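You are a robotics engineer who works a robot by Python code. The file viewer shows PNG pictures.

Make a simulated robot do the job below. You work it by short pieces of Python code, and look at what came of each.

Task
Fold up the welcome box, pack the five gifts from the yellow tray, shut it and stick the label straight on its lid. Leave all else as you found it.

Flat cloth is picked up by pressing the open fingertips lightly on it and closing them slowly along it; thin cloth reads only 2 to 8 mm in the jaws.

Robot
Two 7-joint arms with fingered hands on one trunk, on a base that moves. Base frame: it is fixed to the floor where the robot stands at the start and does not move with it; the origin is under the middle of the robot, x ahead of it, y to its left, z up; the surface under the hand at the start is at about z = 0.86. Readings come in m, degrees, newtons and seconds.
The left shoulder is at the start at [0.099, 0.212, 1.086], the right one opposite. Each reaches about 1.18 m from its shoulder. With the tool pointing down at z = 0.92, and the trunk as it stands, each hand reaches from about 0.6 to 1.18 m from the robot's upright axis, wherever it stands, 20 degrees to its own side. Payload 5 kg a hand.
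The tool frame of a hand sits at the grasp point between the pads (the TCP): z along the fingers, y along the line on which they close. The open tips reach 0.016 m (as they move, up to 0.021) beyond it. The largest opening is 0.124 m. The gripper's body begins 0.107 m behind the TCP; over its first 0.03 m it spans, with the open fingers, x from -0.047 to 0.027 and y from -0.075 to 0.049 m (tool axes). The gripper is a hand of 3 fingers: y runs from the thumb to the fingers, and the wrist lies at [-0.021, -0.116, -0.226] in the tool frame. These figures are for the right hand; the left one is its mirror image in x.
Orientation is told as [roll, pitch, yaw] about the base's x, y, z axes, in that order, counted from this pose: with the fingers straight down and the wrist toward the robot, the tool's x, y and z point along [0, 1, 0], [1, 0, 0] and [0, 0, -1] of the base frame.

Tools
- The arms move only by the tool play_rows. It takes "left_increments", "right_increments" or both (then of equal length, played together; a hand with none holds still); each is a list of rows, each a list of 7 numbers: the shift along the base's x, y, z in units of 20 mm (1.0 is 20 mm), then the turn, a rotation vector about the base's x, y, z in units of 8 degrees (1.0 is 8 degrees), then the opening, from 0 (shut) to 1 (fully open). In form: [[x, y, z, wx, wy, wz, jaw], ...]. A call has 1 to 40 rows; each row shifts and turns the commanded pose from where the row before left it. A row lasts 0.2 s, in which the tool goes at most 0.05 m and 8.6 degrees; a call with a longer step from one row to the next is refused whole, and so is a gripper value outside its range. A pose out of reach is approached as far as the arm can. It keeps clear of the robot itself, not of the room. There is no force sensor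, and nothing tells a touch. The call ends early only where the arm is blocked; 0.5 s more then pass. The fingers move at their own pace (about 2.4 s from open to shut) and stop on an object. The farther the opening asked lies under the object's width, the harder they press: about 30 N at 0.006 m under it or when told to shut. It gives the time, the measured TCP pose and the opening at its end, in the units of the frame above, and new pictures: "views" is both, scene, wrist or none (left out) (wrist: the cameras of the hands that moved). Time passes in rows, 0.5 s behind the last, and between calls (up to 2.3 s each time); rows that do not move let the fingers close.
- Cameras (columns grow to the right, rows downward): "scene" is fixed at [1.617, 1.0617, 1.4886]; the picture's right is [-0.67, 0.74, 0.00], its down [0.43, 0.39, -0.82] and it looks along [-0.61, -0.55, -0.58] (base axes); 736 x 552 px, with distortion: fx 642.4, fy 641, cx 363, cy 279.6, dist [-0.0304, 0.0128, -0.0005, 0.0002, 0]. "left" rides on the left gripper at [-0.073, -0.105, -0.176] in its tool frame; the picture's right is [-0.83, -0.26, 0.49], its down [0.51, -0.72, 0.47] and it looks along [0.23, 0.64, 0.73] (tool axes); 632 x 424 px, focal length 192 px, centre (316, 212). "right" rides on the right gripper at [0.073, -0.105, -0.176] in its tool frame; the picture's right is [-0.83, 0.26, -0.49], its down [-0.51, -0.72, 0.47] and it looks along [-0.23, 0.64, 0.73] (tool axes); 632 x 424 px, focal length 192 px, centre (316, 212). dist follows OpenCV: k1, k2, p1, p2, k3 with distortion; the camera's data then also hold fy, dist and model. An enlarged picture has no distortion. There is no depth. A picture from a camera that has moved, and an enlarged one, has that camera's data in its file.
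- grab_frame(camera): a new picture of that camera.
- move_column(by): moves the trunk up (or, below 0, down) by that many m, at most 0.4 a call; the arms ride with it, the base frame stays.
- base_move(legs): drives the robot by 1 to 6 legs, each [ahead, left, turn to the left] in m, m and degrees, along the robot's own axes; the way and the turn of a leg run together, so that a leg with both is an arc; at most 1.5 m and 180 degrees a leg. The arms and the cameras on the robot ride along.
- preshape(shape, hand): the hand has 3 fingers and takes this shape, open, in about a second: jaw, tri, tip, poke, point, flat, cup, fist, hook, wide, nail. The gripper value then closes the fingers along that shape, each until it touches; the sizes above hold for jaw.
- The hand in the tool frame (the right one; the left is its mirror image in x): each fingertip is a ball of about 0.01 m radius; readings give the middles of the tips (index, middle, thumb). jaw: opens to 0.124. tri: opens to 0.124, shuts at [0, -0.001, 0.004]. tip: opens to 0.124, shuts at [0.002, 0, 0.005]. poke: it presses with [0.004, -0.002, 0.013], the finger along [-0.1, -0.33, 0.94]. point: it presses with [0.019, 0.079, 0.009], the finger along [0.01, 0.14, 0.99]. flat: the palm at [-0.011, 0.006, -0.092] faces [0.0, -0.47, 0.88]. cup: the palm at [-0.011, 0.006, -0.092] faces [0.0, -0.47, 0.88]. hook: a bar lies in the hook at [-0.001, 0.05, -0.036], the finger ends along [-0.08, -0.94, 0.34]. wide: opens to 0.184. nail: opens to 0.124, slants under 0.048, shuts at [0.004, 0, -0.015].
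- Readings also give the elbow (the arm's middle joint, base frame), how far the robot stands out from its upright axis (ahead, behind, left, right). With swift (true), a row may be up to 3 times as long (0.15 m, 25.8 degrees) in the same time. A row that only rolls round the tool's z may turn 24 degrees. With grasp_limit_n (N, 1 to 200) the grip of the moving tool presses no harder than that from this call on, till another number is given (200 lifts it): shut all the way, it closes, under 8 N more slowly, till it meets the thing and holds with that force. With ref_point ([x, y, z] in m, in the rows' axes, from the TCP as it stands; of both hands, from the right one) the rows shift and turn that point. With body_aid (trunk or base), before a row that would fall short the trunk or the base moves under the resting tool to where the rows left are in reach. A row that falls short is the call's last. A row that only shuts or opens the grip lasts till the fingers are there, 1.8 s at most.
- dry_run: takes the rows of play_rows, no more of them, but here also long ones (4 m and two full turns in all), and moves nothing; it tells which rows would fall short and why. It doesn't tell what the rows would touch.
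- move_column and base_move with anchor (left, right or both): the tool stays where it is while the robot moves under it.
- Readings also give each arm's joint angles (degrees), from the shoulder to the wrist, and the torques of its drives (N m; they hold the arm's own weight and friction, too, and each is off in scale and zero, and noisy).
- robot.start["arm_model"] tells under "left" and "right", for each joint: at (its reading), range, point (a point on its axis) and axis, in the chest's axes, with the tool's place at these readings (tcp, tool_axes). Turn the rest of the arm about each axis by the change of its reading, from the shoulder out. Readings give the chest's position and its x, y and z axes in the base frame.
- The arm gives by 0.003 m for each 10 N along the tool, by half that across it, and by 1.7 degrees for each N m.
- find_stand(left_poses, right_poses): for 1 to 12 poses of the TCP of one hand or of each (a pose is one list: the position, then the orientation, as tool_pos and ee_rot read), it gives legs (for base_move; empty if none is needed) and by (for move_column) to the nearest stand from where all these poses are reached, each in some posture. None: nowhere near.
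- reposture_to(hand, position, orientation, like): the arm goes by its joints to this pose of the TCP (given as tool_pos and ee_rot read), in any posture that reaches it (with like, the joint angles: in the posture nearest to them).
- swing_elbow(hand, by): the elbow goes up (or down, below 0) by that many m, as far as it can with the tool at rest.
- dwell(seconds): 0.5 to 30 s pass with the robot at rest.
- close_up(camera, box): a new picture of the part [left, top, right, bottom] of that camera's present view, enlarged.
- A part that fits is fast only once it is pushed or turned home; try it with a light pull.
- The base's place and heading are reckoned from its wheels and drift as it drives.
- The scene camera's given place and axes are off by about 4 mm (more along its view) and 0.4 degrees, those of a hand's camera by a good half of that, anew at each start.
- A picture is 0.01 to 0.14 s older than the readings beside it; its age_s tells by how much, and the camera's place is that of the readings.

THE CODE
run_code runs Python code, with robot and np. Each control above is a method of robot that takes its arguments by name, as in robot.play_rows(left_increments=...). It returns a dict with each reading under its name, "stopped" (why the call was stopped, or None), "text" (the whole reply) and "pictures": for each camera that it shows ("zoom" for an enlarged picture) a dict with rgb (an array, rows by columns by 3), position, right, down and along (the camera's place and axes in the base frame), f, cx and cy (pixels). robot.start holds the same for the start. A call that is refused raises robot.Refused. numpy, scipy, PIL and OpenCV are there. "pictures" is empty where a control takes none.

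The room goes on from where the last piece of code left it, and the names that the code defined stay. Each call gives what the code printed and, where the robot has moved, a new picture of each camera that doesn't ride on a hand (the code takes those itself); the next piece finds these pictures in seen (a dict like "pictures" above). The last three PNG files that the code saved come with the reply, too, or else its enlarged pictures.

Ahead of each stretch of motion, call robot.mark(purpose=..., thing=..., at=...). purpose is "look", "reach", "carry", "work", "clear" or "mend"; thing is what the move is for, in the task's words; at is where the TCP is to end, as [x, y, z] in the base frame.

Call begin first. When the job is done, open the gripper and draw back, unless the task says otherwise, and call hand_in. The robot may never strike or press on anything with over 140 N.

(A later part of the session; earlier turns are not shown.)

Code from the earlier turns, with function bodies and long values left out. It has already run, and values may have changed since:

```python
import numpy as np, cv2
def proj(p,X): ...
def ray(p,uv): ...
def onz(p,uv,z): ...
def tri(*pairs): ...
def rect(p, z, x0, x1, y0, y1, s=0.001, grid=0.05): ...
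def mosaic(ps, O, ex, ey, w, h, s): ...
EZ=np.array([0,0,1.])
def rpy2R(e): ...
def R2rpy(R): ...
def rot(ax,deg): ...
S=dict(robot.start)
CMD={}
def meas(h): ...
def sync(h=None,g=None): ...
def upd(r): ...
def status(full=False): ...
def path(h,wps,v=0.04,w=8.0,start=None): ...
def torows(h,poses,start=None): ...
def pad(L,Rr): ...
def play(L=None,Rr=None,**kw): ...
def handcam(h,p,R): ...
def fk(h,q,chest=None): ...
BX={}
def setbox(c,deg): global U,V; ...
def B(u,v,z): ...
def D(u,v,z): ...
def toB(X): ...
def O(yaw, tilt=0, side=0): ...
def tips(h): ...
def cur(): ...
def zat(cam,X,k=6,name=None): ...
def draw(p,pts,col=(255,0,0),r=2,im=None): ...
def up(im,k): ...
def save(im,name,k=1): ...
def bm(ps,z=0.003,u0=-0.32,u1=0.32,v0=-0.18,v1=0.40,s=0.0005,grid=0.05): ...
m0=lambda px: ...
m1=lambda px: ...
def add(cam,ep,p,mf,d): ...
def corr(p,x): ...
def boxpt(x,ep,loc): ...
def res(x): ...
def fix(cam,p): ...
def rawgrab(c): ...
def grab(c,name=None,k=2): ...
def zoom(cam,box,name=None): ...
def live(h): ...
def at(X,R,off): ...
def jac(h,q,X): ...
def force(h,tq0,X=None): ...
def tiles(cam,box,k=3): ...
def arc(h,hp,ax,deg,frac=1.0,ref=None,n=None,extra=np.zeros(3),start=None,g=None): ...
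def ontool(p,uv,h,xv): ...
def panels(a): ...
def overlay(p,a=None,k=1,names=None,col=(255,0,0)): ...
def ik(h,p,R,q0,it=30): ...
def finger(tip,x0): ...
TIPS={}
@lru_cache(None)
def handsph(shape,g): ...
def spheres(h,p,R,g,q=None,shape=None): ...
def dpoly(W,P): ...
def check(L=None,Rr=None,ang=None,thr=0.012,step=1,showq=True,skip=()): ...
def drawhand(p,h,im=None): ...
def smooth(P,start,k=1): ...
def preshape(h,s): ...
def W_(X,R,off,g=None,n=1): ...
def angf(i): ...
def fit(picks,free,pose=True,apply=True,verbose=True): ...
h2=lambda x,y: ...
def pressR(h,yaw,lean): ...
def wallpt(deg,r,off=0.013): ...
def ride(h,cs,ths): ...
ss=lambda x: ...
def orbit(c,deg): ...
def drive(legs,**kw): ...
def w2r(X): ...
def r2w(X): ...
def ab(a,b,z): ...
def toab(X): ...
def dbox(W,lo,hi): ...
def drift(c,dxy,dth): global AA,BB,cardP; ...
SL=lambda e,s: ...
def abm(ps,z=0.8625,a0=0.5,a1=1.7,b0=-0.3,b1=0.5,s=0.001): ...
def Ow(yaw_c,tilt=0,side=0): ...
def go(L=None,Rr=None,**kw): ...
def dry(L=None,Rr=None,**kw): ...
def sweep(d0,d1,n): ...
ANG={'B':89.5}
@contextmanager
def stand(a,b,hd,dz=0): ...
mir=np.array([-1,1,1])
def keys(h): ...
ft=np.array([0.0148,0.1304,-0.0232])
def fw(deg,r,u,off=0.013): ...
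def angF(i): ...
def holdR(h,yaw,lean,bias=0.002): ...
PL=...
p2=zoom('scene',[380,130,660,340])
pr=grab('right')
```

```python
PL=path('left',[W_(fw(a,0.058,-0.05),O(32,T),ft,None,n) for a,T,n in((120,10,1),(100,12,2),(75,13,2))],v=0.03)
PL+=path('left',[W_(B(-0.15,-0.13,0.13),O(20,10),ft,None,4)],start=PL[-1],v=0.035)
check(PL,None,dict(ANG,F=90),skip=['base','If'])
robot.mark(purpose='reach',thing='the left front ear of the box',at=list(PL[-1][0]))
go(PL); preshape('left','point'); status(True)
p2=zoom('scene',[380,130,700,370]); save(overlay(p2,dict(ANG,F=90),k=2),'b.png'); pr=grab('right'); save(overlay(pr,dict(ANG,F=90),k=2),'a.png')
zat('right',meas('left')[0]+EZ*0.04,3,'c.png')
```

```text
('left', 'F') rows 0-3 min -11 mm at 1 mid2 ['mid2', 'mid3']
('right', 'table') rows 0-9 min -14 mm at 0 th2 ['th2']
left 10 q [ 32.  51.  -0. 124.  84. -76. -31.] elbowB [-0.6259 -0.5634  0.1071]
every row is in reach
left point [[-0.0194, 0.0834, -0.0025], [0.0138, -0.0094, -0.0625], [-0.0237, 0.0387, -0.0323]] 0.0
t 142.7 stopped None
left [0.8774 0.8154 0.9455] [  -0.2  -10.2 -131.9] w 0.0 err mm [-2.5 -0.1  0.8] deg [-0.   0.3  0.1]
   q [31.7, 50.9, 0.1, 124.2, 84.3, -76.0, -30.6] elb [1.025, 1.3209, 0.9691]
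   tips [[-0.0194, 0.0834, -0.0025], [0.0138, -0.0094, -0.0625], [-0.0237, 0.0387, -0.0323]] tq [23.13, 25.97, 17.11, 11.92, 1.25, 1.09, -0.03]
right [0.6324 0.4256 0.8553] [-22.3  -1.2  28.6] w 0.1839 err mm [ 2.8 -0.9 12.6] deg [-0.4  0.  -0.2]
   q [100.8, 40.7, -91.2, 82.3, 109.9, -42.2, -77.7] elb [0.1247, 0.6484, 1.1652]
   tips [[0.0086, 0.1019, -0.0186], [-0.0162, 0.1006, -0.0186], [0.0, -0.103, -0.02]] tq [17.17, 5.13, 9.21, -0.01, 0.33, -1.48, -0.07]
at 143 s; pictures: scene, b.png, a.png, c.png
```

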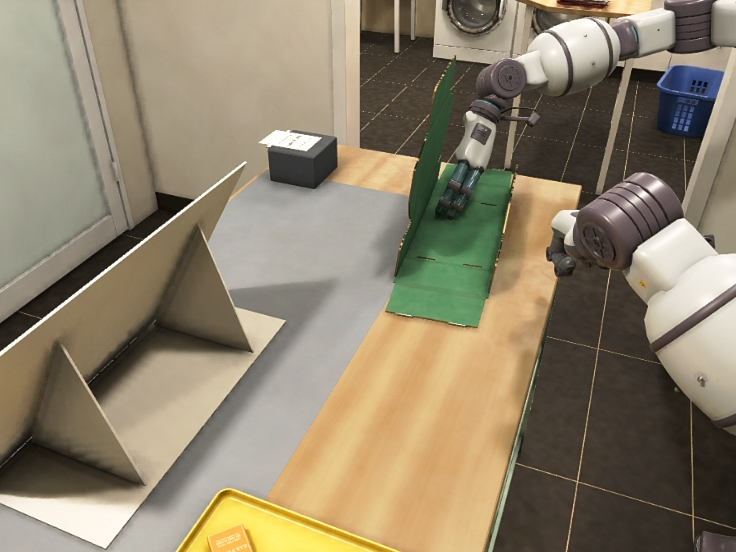

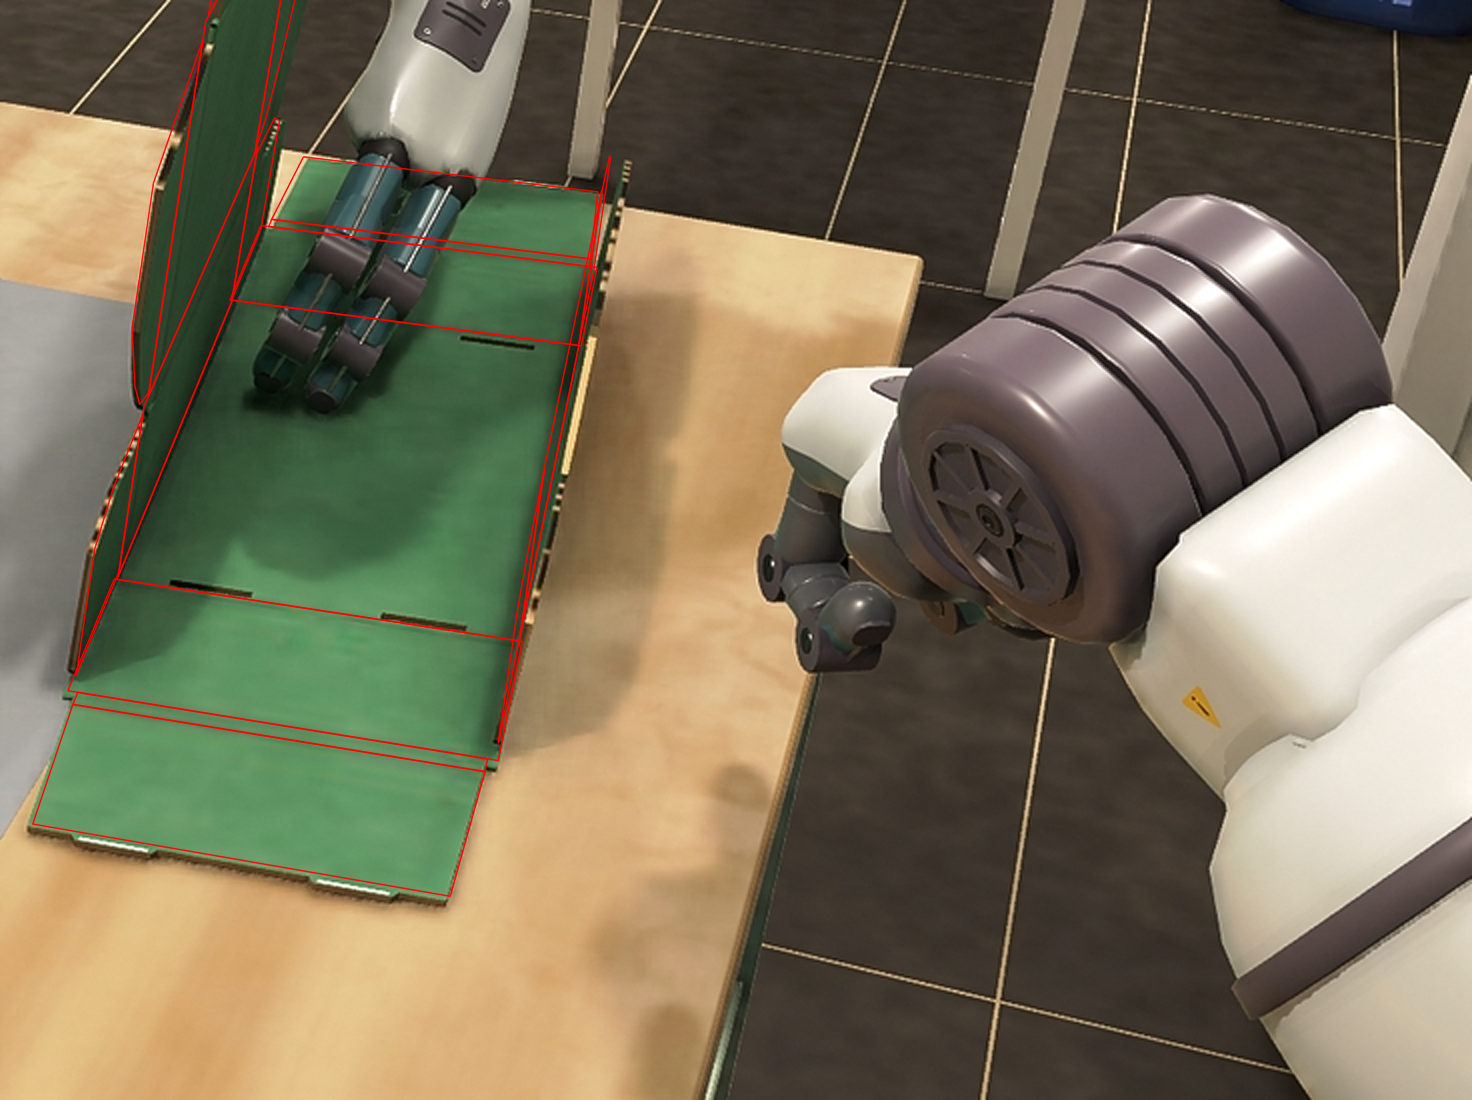

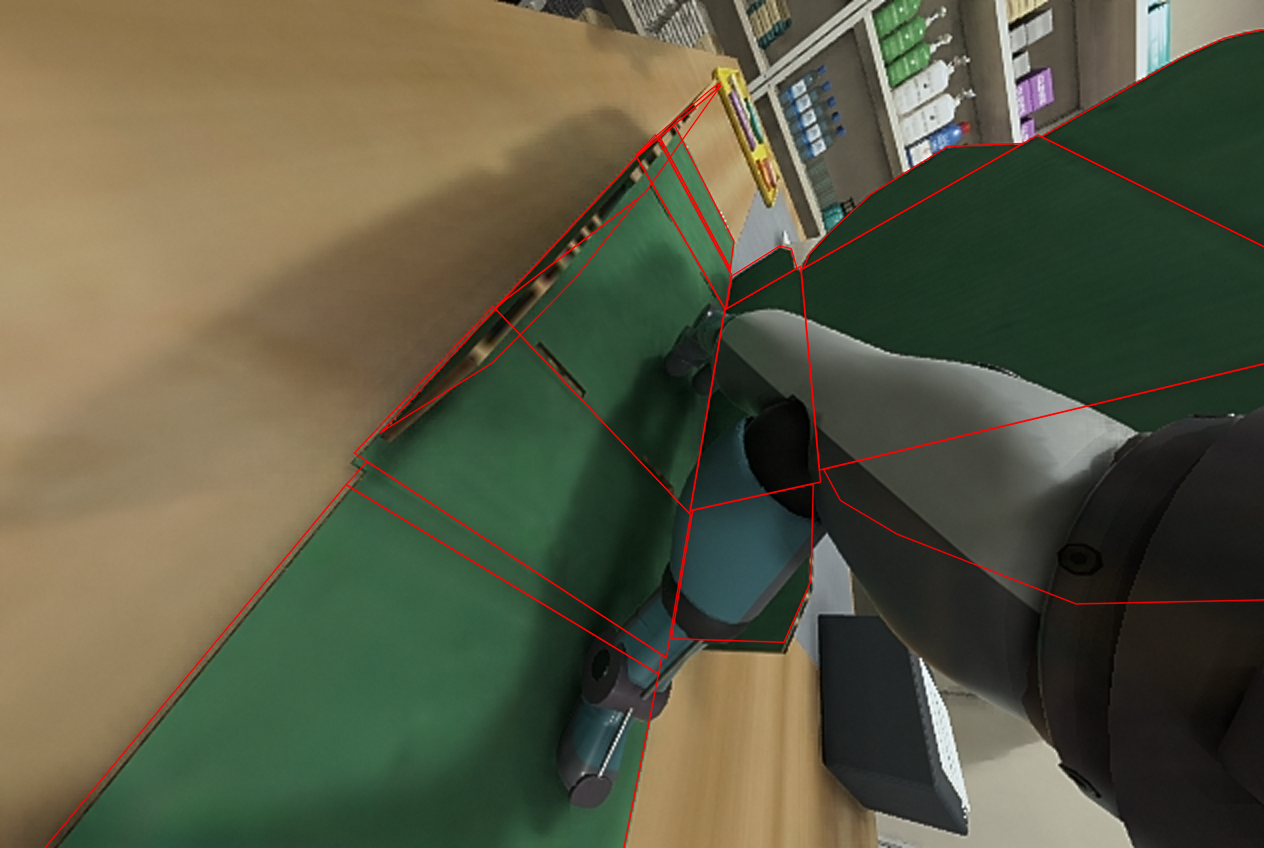

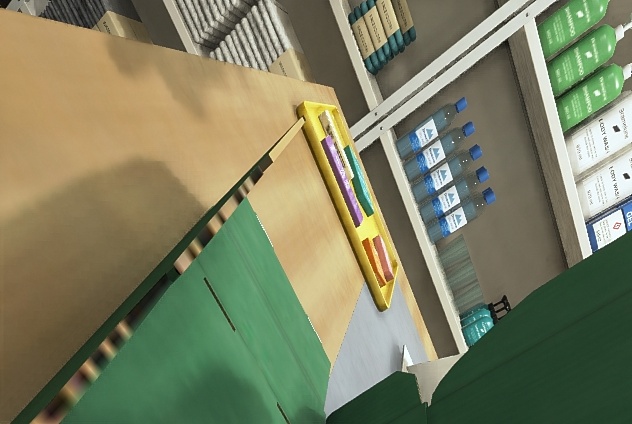

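```python
ANG['F']=87.5
TIPS['point']=[[0.0194,0.082,-0.002],[-0.0138,-0.0094,-0.0625],[0.024,0.036,-0.034]]; handsph.cache_clear()
ptL=np.array([-0.0194,0.082,-0.002]); ptR=ptL*mir
def earpt(e,s,deg,r=0.055,z=0.028,off=0.0135):
    t=np.radians(deg); d=np.array([e*np.cos(t),-s*np.sin(t)]); n=np.array([e*np.sin(t),s*np.cos(t)])
    q=np.array([e*0.1194,s*0.0795])+d*r+n*off; return B(q[0],q[1],z)
def earang(h,P,e,s,off,name,first):
    def f(i):
        X=toB(P[i][0]+P[i][1]@off); d=np.array([e*X[0]-0.1194,-(s*X[1]-0.0795)])
        a=np.degrees(np.arctan2(d[1],d[0])+np.arcsin(0.0135/np.linalg.norm(d)))
        return dict(ANG,**{name:max(0,a) if i>=first else ANG.get(name,0)})
    return f
PL=path('left',[W_(earpt(-1,-1,-18,z=0.05),O(40,14),ptL,None,3),W_(earpt(-1,-1,-5),O(38,14),ptL,None,2)],v=0.03); n0=len(PL)
PL+=path('left',[W_(earpt(-1,-1,a),O(38-a*0.3,14),ptL) for a in (8,20,32,44,56,68,80,92,104,115,125,134,141,145,145,145)],start=PL[-1],v=0.03)
check(PL,None,earang('left',PL,-1,-1,ptL,'eFn',n0),skip=['base','If']); dry(PL); print(n0)
```

```text
('right', 'table') rows 0-20 min -14 mm at 0 th2 ['th2']
('left', 'eFn') rows 3-20 min -2 mm at 8 idx2 ['idx2']
left 21 q [ 61.  30. -21.  83.  87. -90. -65.] elbowB [-0.4608 -0.378   0.0827]
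every row is in reach
5
at 143 s; pictures: scene
```

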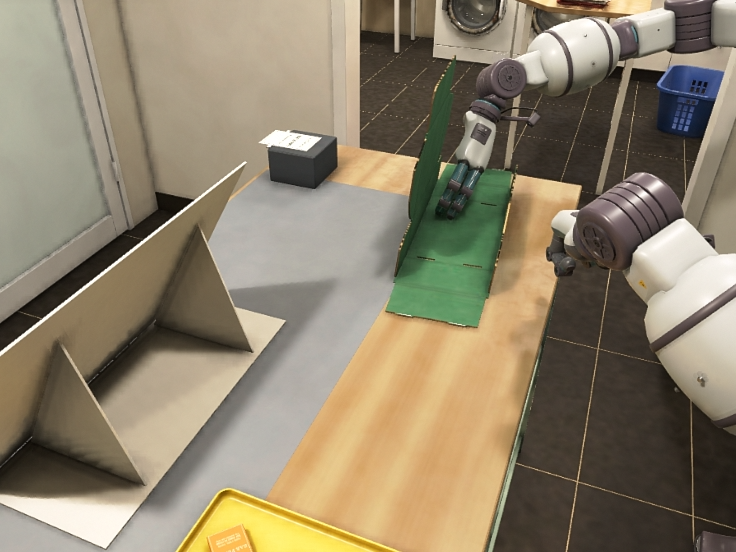

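```python
robot.mark(purpose='work',thing='the left front ear of the box',at=list(PL[-1][0]))
go(PL[:n0+5]); print(toB(tips('left')),S['left_fingertips'])
pr=grab('right'); save(overlay(pr,dict(ANG,eFn=56),k=2),'a.png'); zat('right',B(-0.14,-0.05,0.04),4,'c.png')
```

```text
every row is in reach
[[-0.1653 -0.0416  0.025 ]
 [-0.2692 -0.0472  0.0708]
 [-0.2075 -0.063   0.047 ]] [[-0.018, 0.0772, 0.0], [0.0142, -0.0077, -0.0684], [-0.0228, 0.0368, -0.0327]]
at 145 s; pictures: scene, a.png, c.png
```

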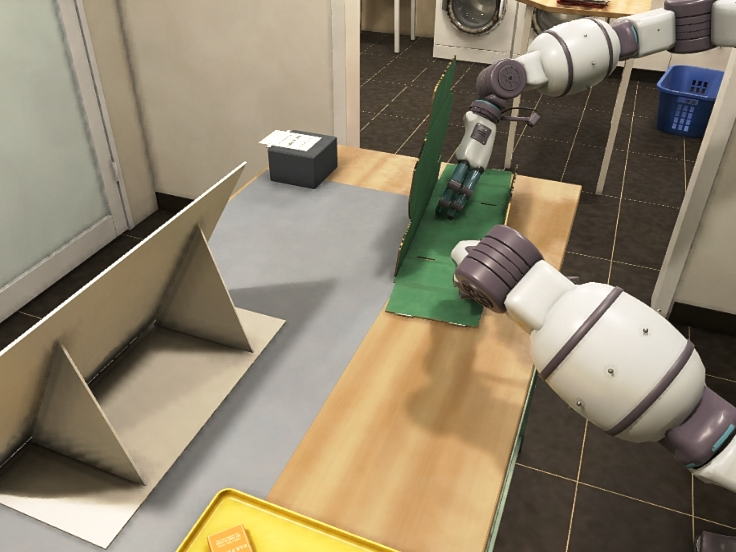

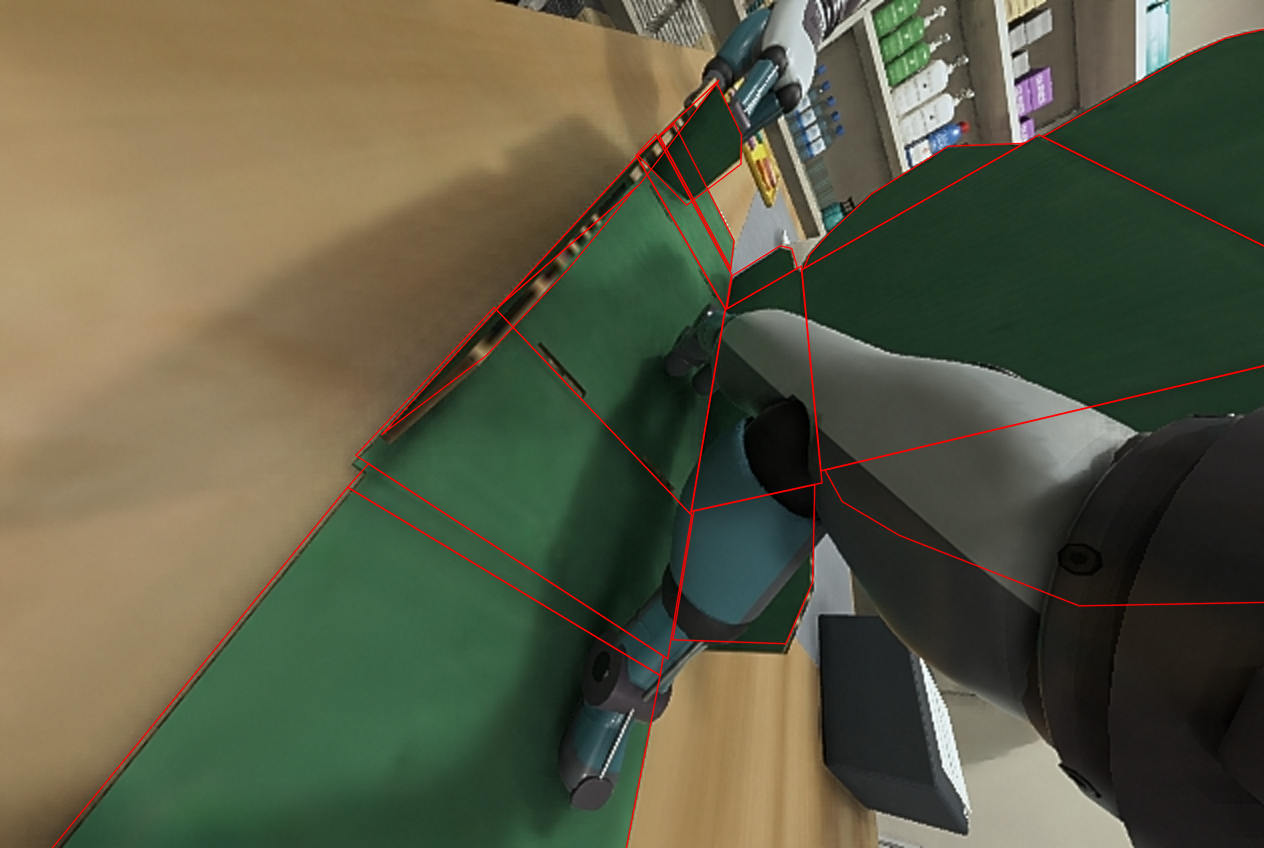

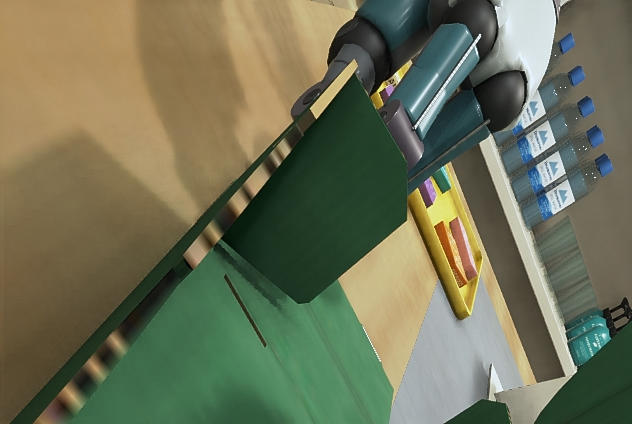

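```python
go(PL[n0+5:]); print(toB(tips('left')),S['left_fingertips'])
pr=grab('right'); save(overlay(pr,dict(ANG,eFn=138),k=2),'a.png'); pz=zat('right',B(-0.10,-0.04,0.04),4); save(overlay(pz,dict(ANG,eFn=138),k=2,names=['eFn','F']),'b.png')
pl=grab('left'); save(overlay(pl,dict(ANG,eFn=138),k=2),'c.png')
```

```text
every row is in reach
[[-0.0859 -0.0362  0.0262]
 [-0.1818  0.0048  0.0715]
 [-0.1334 -0.0367  0.0479]] [[-0.018, 0.0772, 0.0], [0.0142, -0.0077, -0.0684], [-0.0228, 0.0368, -0.0327]]
at 148 s; pictures: scene, a.png, b.png, c.png
```

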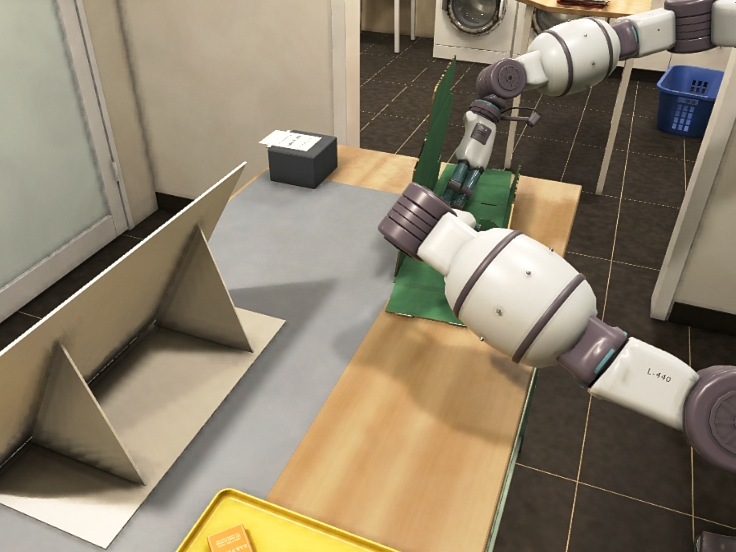

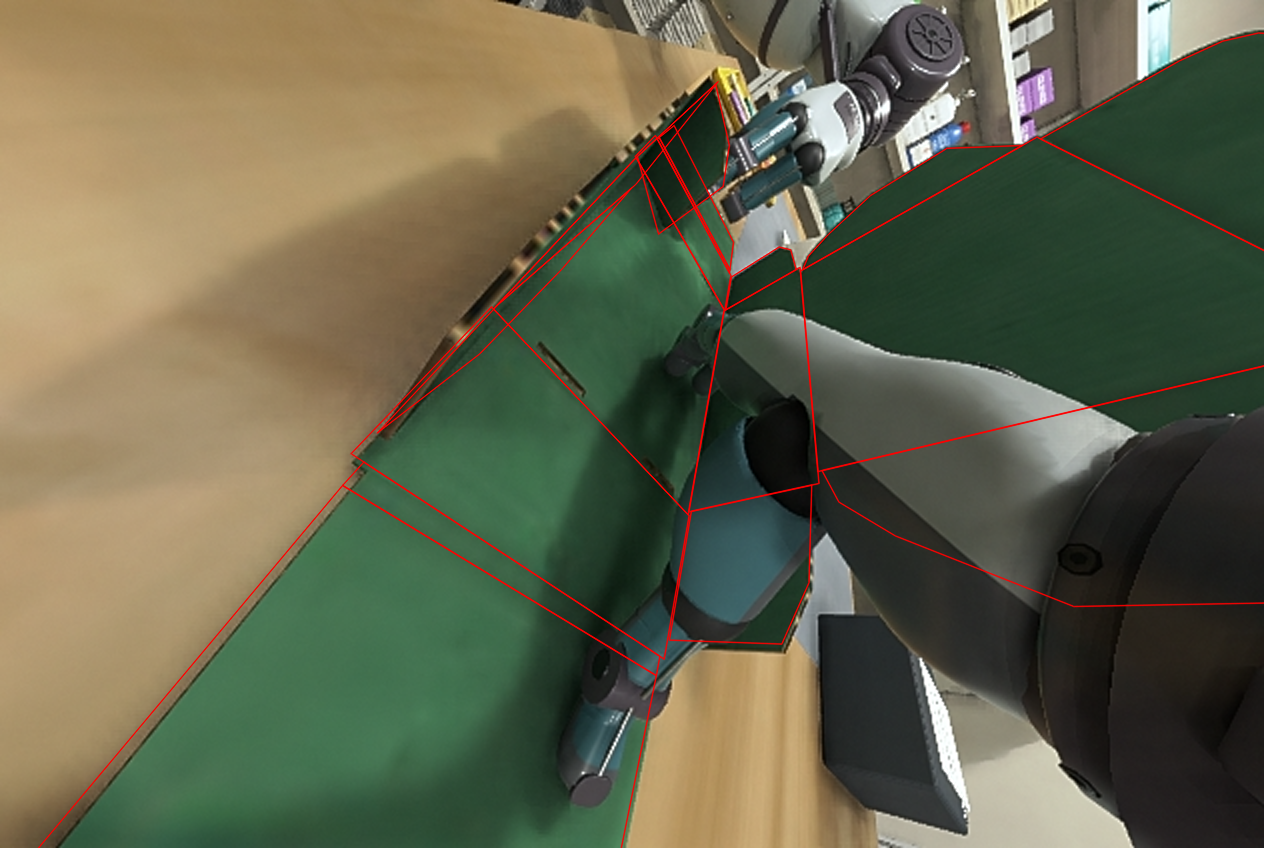

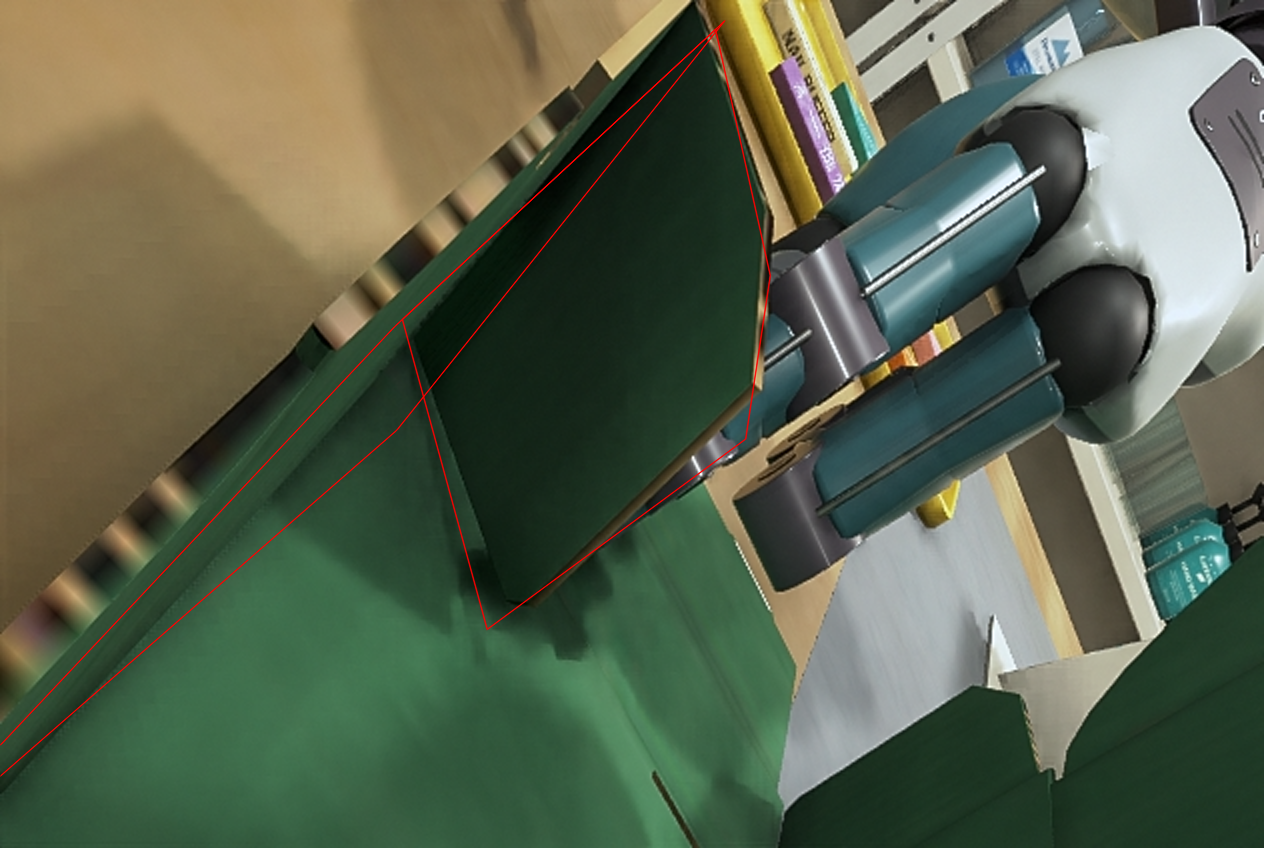

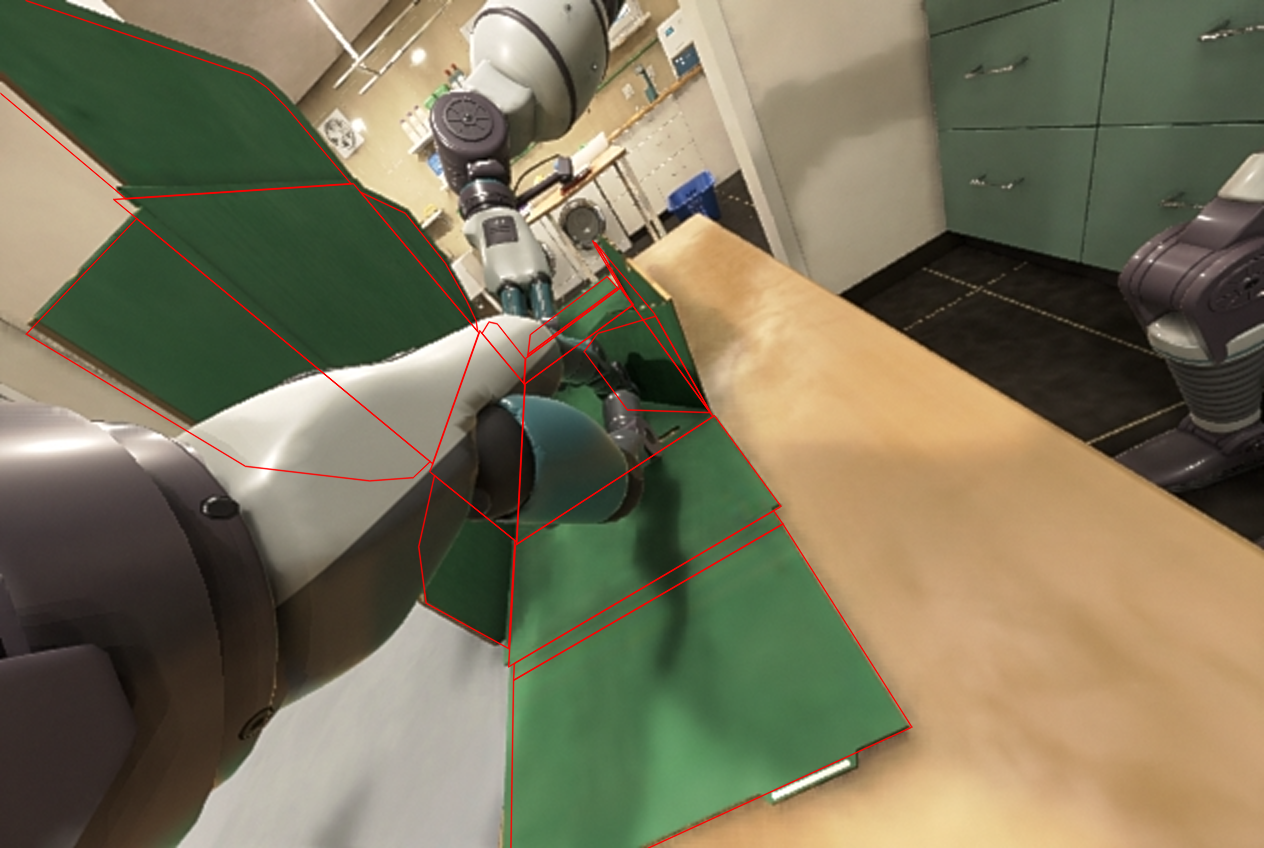

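```python
ANG['eFn']=135
fit([(pz,'eFn',1,h2(506,603)),(pz,'eFn',2,h2(753,388)),(pz,'eFn',3,h2(765,213)),(pz,'F',2,h2(300,345))],['F','eFn'],pose=False)
ANG.update(F=87,eFn=88)
ptL=np.array([-0.018,0.078,-0.0005]); ptR=ptL*mir
PL=path('left',[W_(earpt(-1,-1,a),O(38-a*0.3,14),ptL) for a in (130,112,95,80)],v=0.03)
PL+=smooth(path('left',[W_(B(-0.235,0.0,0.035),O(5,20),ptL),W_(B(-0.235,0.10,0.035),O(-10,26),ptL),W_(earpt(-1,1,-12),O(-12,28),ptL)],start=PL[-1],v=0.035),PL[-1]); n0=len(PL)
PL+=path('left',[W_(earpt(-1,1,a),O(-12+a*0.3,28-a*0.04),ptL) for a in (-2,8,20,32,44,56,68,80,92,104,115,125,134,141,146,146,146)],start=PL[-1],v=0.03)
fa=earang('left',PL,-1,1,ptL,'eBn',n0)
check(PL,None,fa,skip=['base','If']); dry(PL); print(n0)
```

```text
dxy,dth [0. 0. 0.] {'F': 81.3, 'eFn': 138.1} res mm [ 0.   1.5 -0.4 -0.9 -0.3  0.5  1.5 -1.4]
('left', 'eFn') rows 0-29 min -12 mm at 2 idx2 ['idx1', 'idx2', 'th2']
('right', 'table') rows 0-29 min -14 mm at 0 th2 ['th2']
('left', 'IK') rows 11-29 min -1464 mm at 14  ['']
('left', 'card') rows 12-12 min 8 mm at 12 wrist ['wrist']
('left', 'eBn') rows 13-29 min -5 mm at 28 idx2 ['idx2', 'idx3']
left 30 q [ 170.  -23.  -18.    2.   92. -105. -172.] elbowB [-0.0433 -0.4813  0.7789]
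left hand would fall short: row 12 (row 12: the arm is stretched; short by 0.013 m and 1.0 degrees; another posture of the arm reaches the last pose; with body_aid the robot looks for a place from which the rows are in reach)
13
at 148 s; pictures: scene
```

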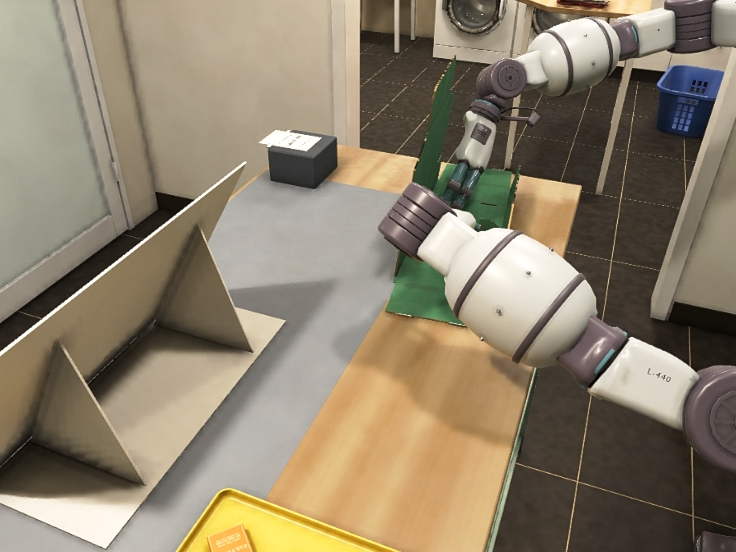

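```python
PL=path('left',[W_(earpt(-1,-1,a),O(max(38-a*0.3,5),14),ptL) for a in (130,112,95,80)],v=0.03)
PL+=path('left',[W_(B(-0.235,-0.03,0.04),O(5,20),ptL)],start=PL[-1],v=0.03)
cT=ab(0.825,0.325,BX['c'][2]); n=7; s=np.linspace(0,1,n+1)[1:]
PR=[CMD['right']]*len(PL)+ride('right',[BX['c']+(cT-BX['c'])*ss(x) for x in s],[BX['th']]*n)
robot.mark(purpose='carry',thing='the box (draw it to the edge)',at=list(PR[-1][0]))
go(PL,PR); setbox(cT,BX['th']); status(True); print(toB(tips('right')),toB(tips('left')))
pr=grab('right'); save(overlay(pr,k=2),'a.png'); pl=grab('left'); save(overlay(pl,k=2),'c.png')
```

```text
every row is in reach
!!! far from aim right clock: 151.9
left_tool_pos: [1.0001, 0.6913, 0.8741]
left_ee_rot: [-0.3, -20.0, -146.8]
left_width: 0.0002
left_shape: point
left_fingertips: [[-0.0188, 0.0781, -0.0003], [0.0142, -0.0077, -0.0684], [-0.0228, 0.0368, -0.0327]]
left_joint angles: [52.1, 41.3, -10.2, 83.4, 97.2, -86.0, -68.6]
left_joint torques: [35.28, 24.4, 16.25, 14.85, 2.1, 0.46, -0.07]
left_elbow: [1.016, 1.1778, 0.9553]
right_tool_pos: [0.5885, 0.5241, 0.8542]
right_ee_rot: [-22.3, -1.1, 28.6]
right_width: 0.1841
right_shape: wide
right_fingertips: [[0.0084, 0.1006, -0.0196], [-0.0162, 0.1006, -0.0186], [-0.0002, -0.1036, -0.02]]
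right_joint angles: [100.9, 50.3, -94.8, 101.5, 99.1, -36.7, -64.7]
right_joint torques: [13.87, 6.21, 7.04, 1.75, 0.49, -2.26, 0.33]
right_elbow: [0.0505, 0.6761, 1.1787]
left joints allow a turn about the tool's z of: [120.0, -150.0]
right joints allow a turn about the tool's z of: [20.0, -180.0]
trunk travel left (down, up): [-0.455, 0.109]
robot x, y, heading: [0.4291, 1.2392, -69.1]
stands out: [0.754, 0.26, 0.637, 0.64]
chest position: [0.4481, 1.1926, 1.2719]
chest axes: [[0.3241, -0.8461, -0.4232], [0.9338, 0.3579, -0.0003], [0.1517, -0.3951, 0.906]]
t 151.9 stopped None
left [1.0001 0.6913 0.8741] [  -0.3  -20.  -146.8] w 0.0002 err mm [-0.7  1.8  1. ] deg [0.2 0.2 0.1]
   q [52.1, 41.3, -10.2, 83.4, 97.2, -86.0, -68.6] elb [1.016, 1.1778, 0.9553]
   tips [[-0.0188, 0.0781, -0.0003], [0.0142, -0.0077, -0.0684], [-0.0228, 0.0368, -0.0327]] tq [35.28, 24.4, 16.25, 14.85, 2.1, 0.46, -0.07]
right [0.5885 0.5241 0.8542] [-22.3  -1.1  28.6] w 0.1841 err mm [ 4.4 -2.6 11.5] deg [-0.4  0.1 -0.2]
   q [100.9, 50.3, -94.8, 101.5, 99.1, -36.7, -64.7] elb [0.0505, 0.6761, 1.1787]
   tips [[0.0084, 0.1006, -0.0196], [-0.0162, 0.1006, -0.0186], [-0.0002, -0.1036, -0.02]] tq [13.87, 6.21, 7.04, 1.75, 0.49, -2.26, 0.33]
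[[0.039  0.0276 0.0109]
 [0.039  0.0508 0.0193]
 [0.2432 0.0376 0.0106]] [[-0.2281  0.0774  0.041 ]
 [-0.3346  0.1012  0.0755]
 [-0.2774  0.0691  0.0573]]
at 152 s; pictures: scene, a.png, c.png
```

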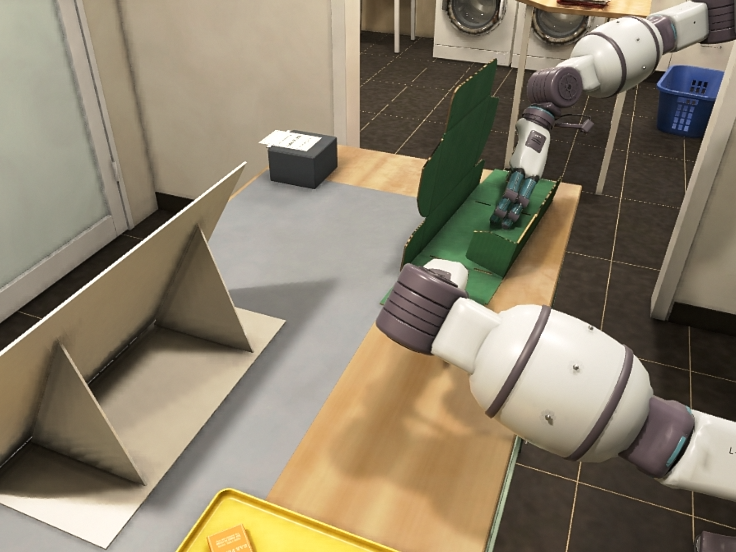

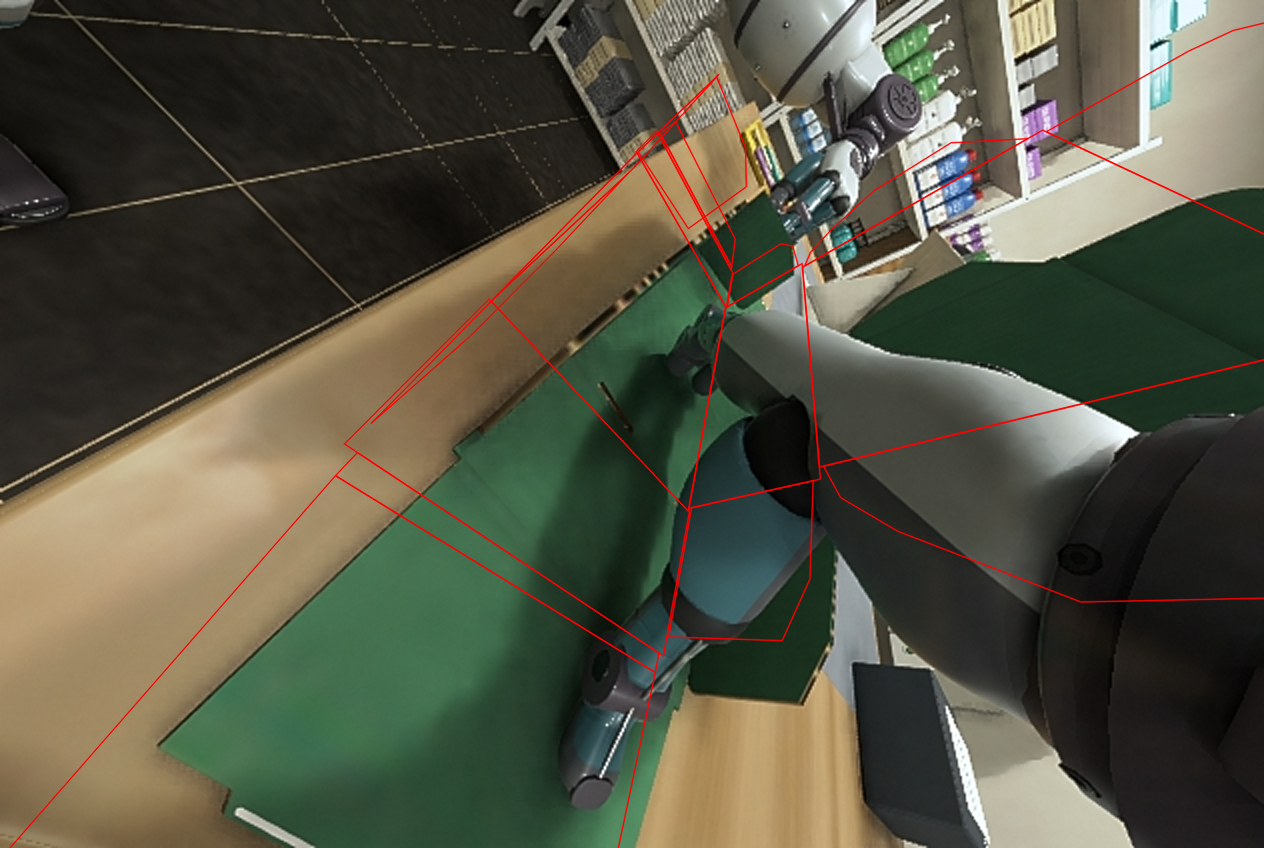

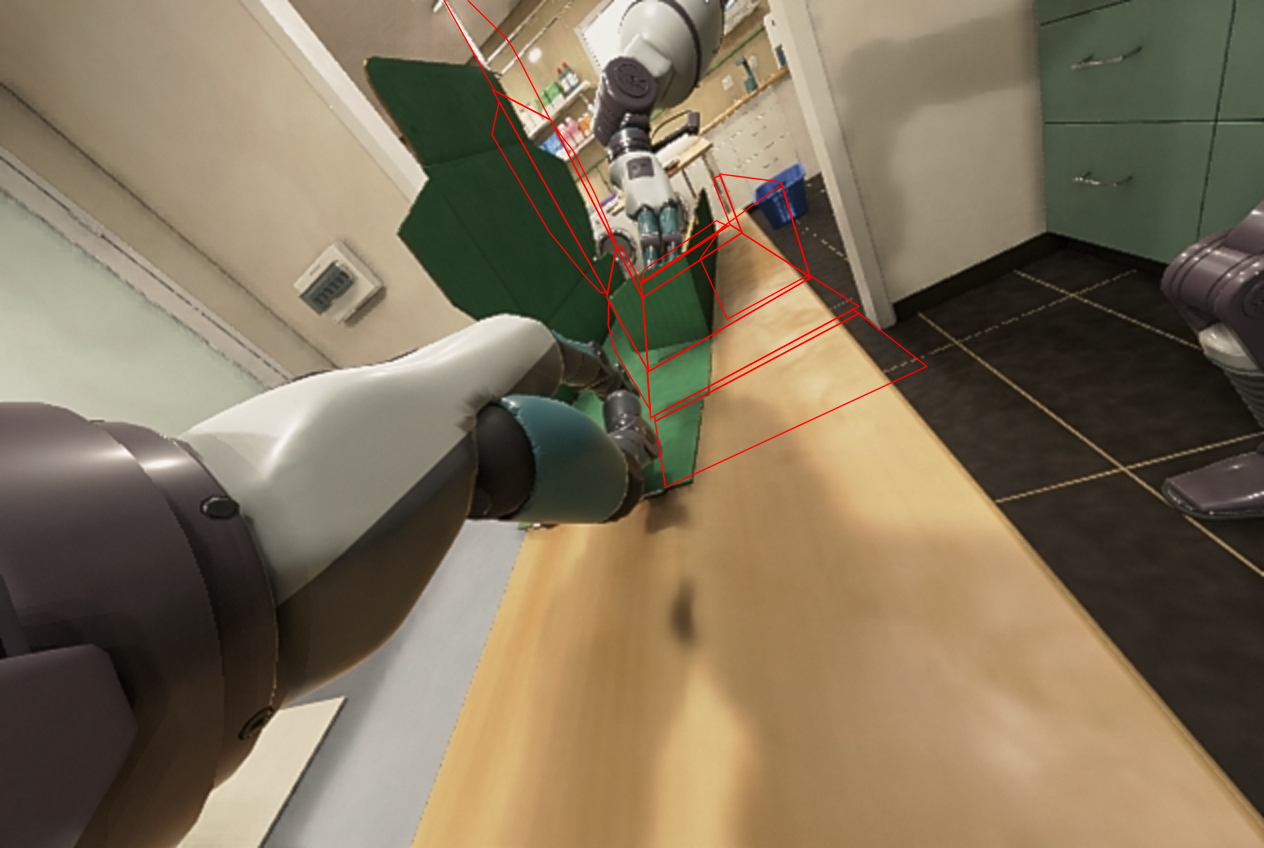

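```python
import inspect
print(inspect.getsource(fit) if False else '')
status(True)
pr=grab('right'); pl=grab('left'); ps=grab('scene')
save(pr['rgb'],'r.png',2); save(pl['rgb'],'l.png',2); save(ps['rgb'],'s.png',2)
print(BX, ANG)
```

```text
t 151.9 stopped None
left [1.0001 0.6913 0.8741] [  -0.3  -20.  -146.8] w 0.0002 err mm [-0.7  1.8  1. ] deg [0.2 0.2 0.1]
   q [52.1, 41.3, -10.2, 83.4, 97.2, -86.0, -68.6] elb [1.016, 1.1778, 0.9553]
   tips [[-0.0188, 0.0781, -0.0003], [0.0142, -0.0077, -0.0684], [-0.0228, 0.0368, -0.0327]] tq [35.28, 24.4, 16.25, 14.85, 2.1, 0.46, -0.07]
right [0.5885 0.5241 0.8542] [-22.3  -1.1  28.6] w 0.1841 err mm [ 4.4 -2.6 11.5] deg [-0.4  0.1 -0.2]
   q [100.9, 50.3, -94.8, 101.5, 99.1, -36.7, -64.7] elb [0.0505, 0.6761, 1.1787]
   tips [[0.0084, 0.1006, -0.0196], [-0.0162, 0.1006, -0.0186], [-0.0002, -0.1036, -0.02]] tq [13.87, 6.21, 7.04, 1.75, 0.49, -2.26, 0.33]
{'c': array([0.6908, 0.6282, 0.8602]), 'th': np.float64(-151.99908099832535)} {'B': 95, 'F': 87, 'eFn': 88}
at 152 s; pictures: r.png, l.png, s.png
```

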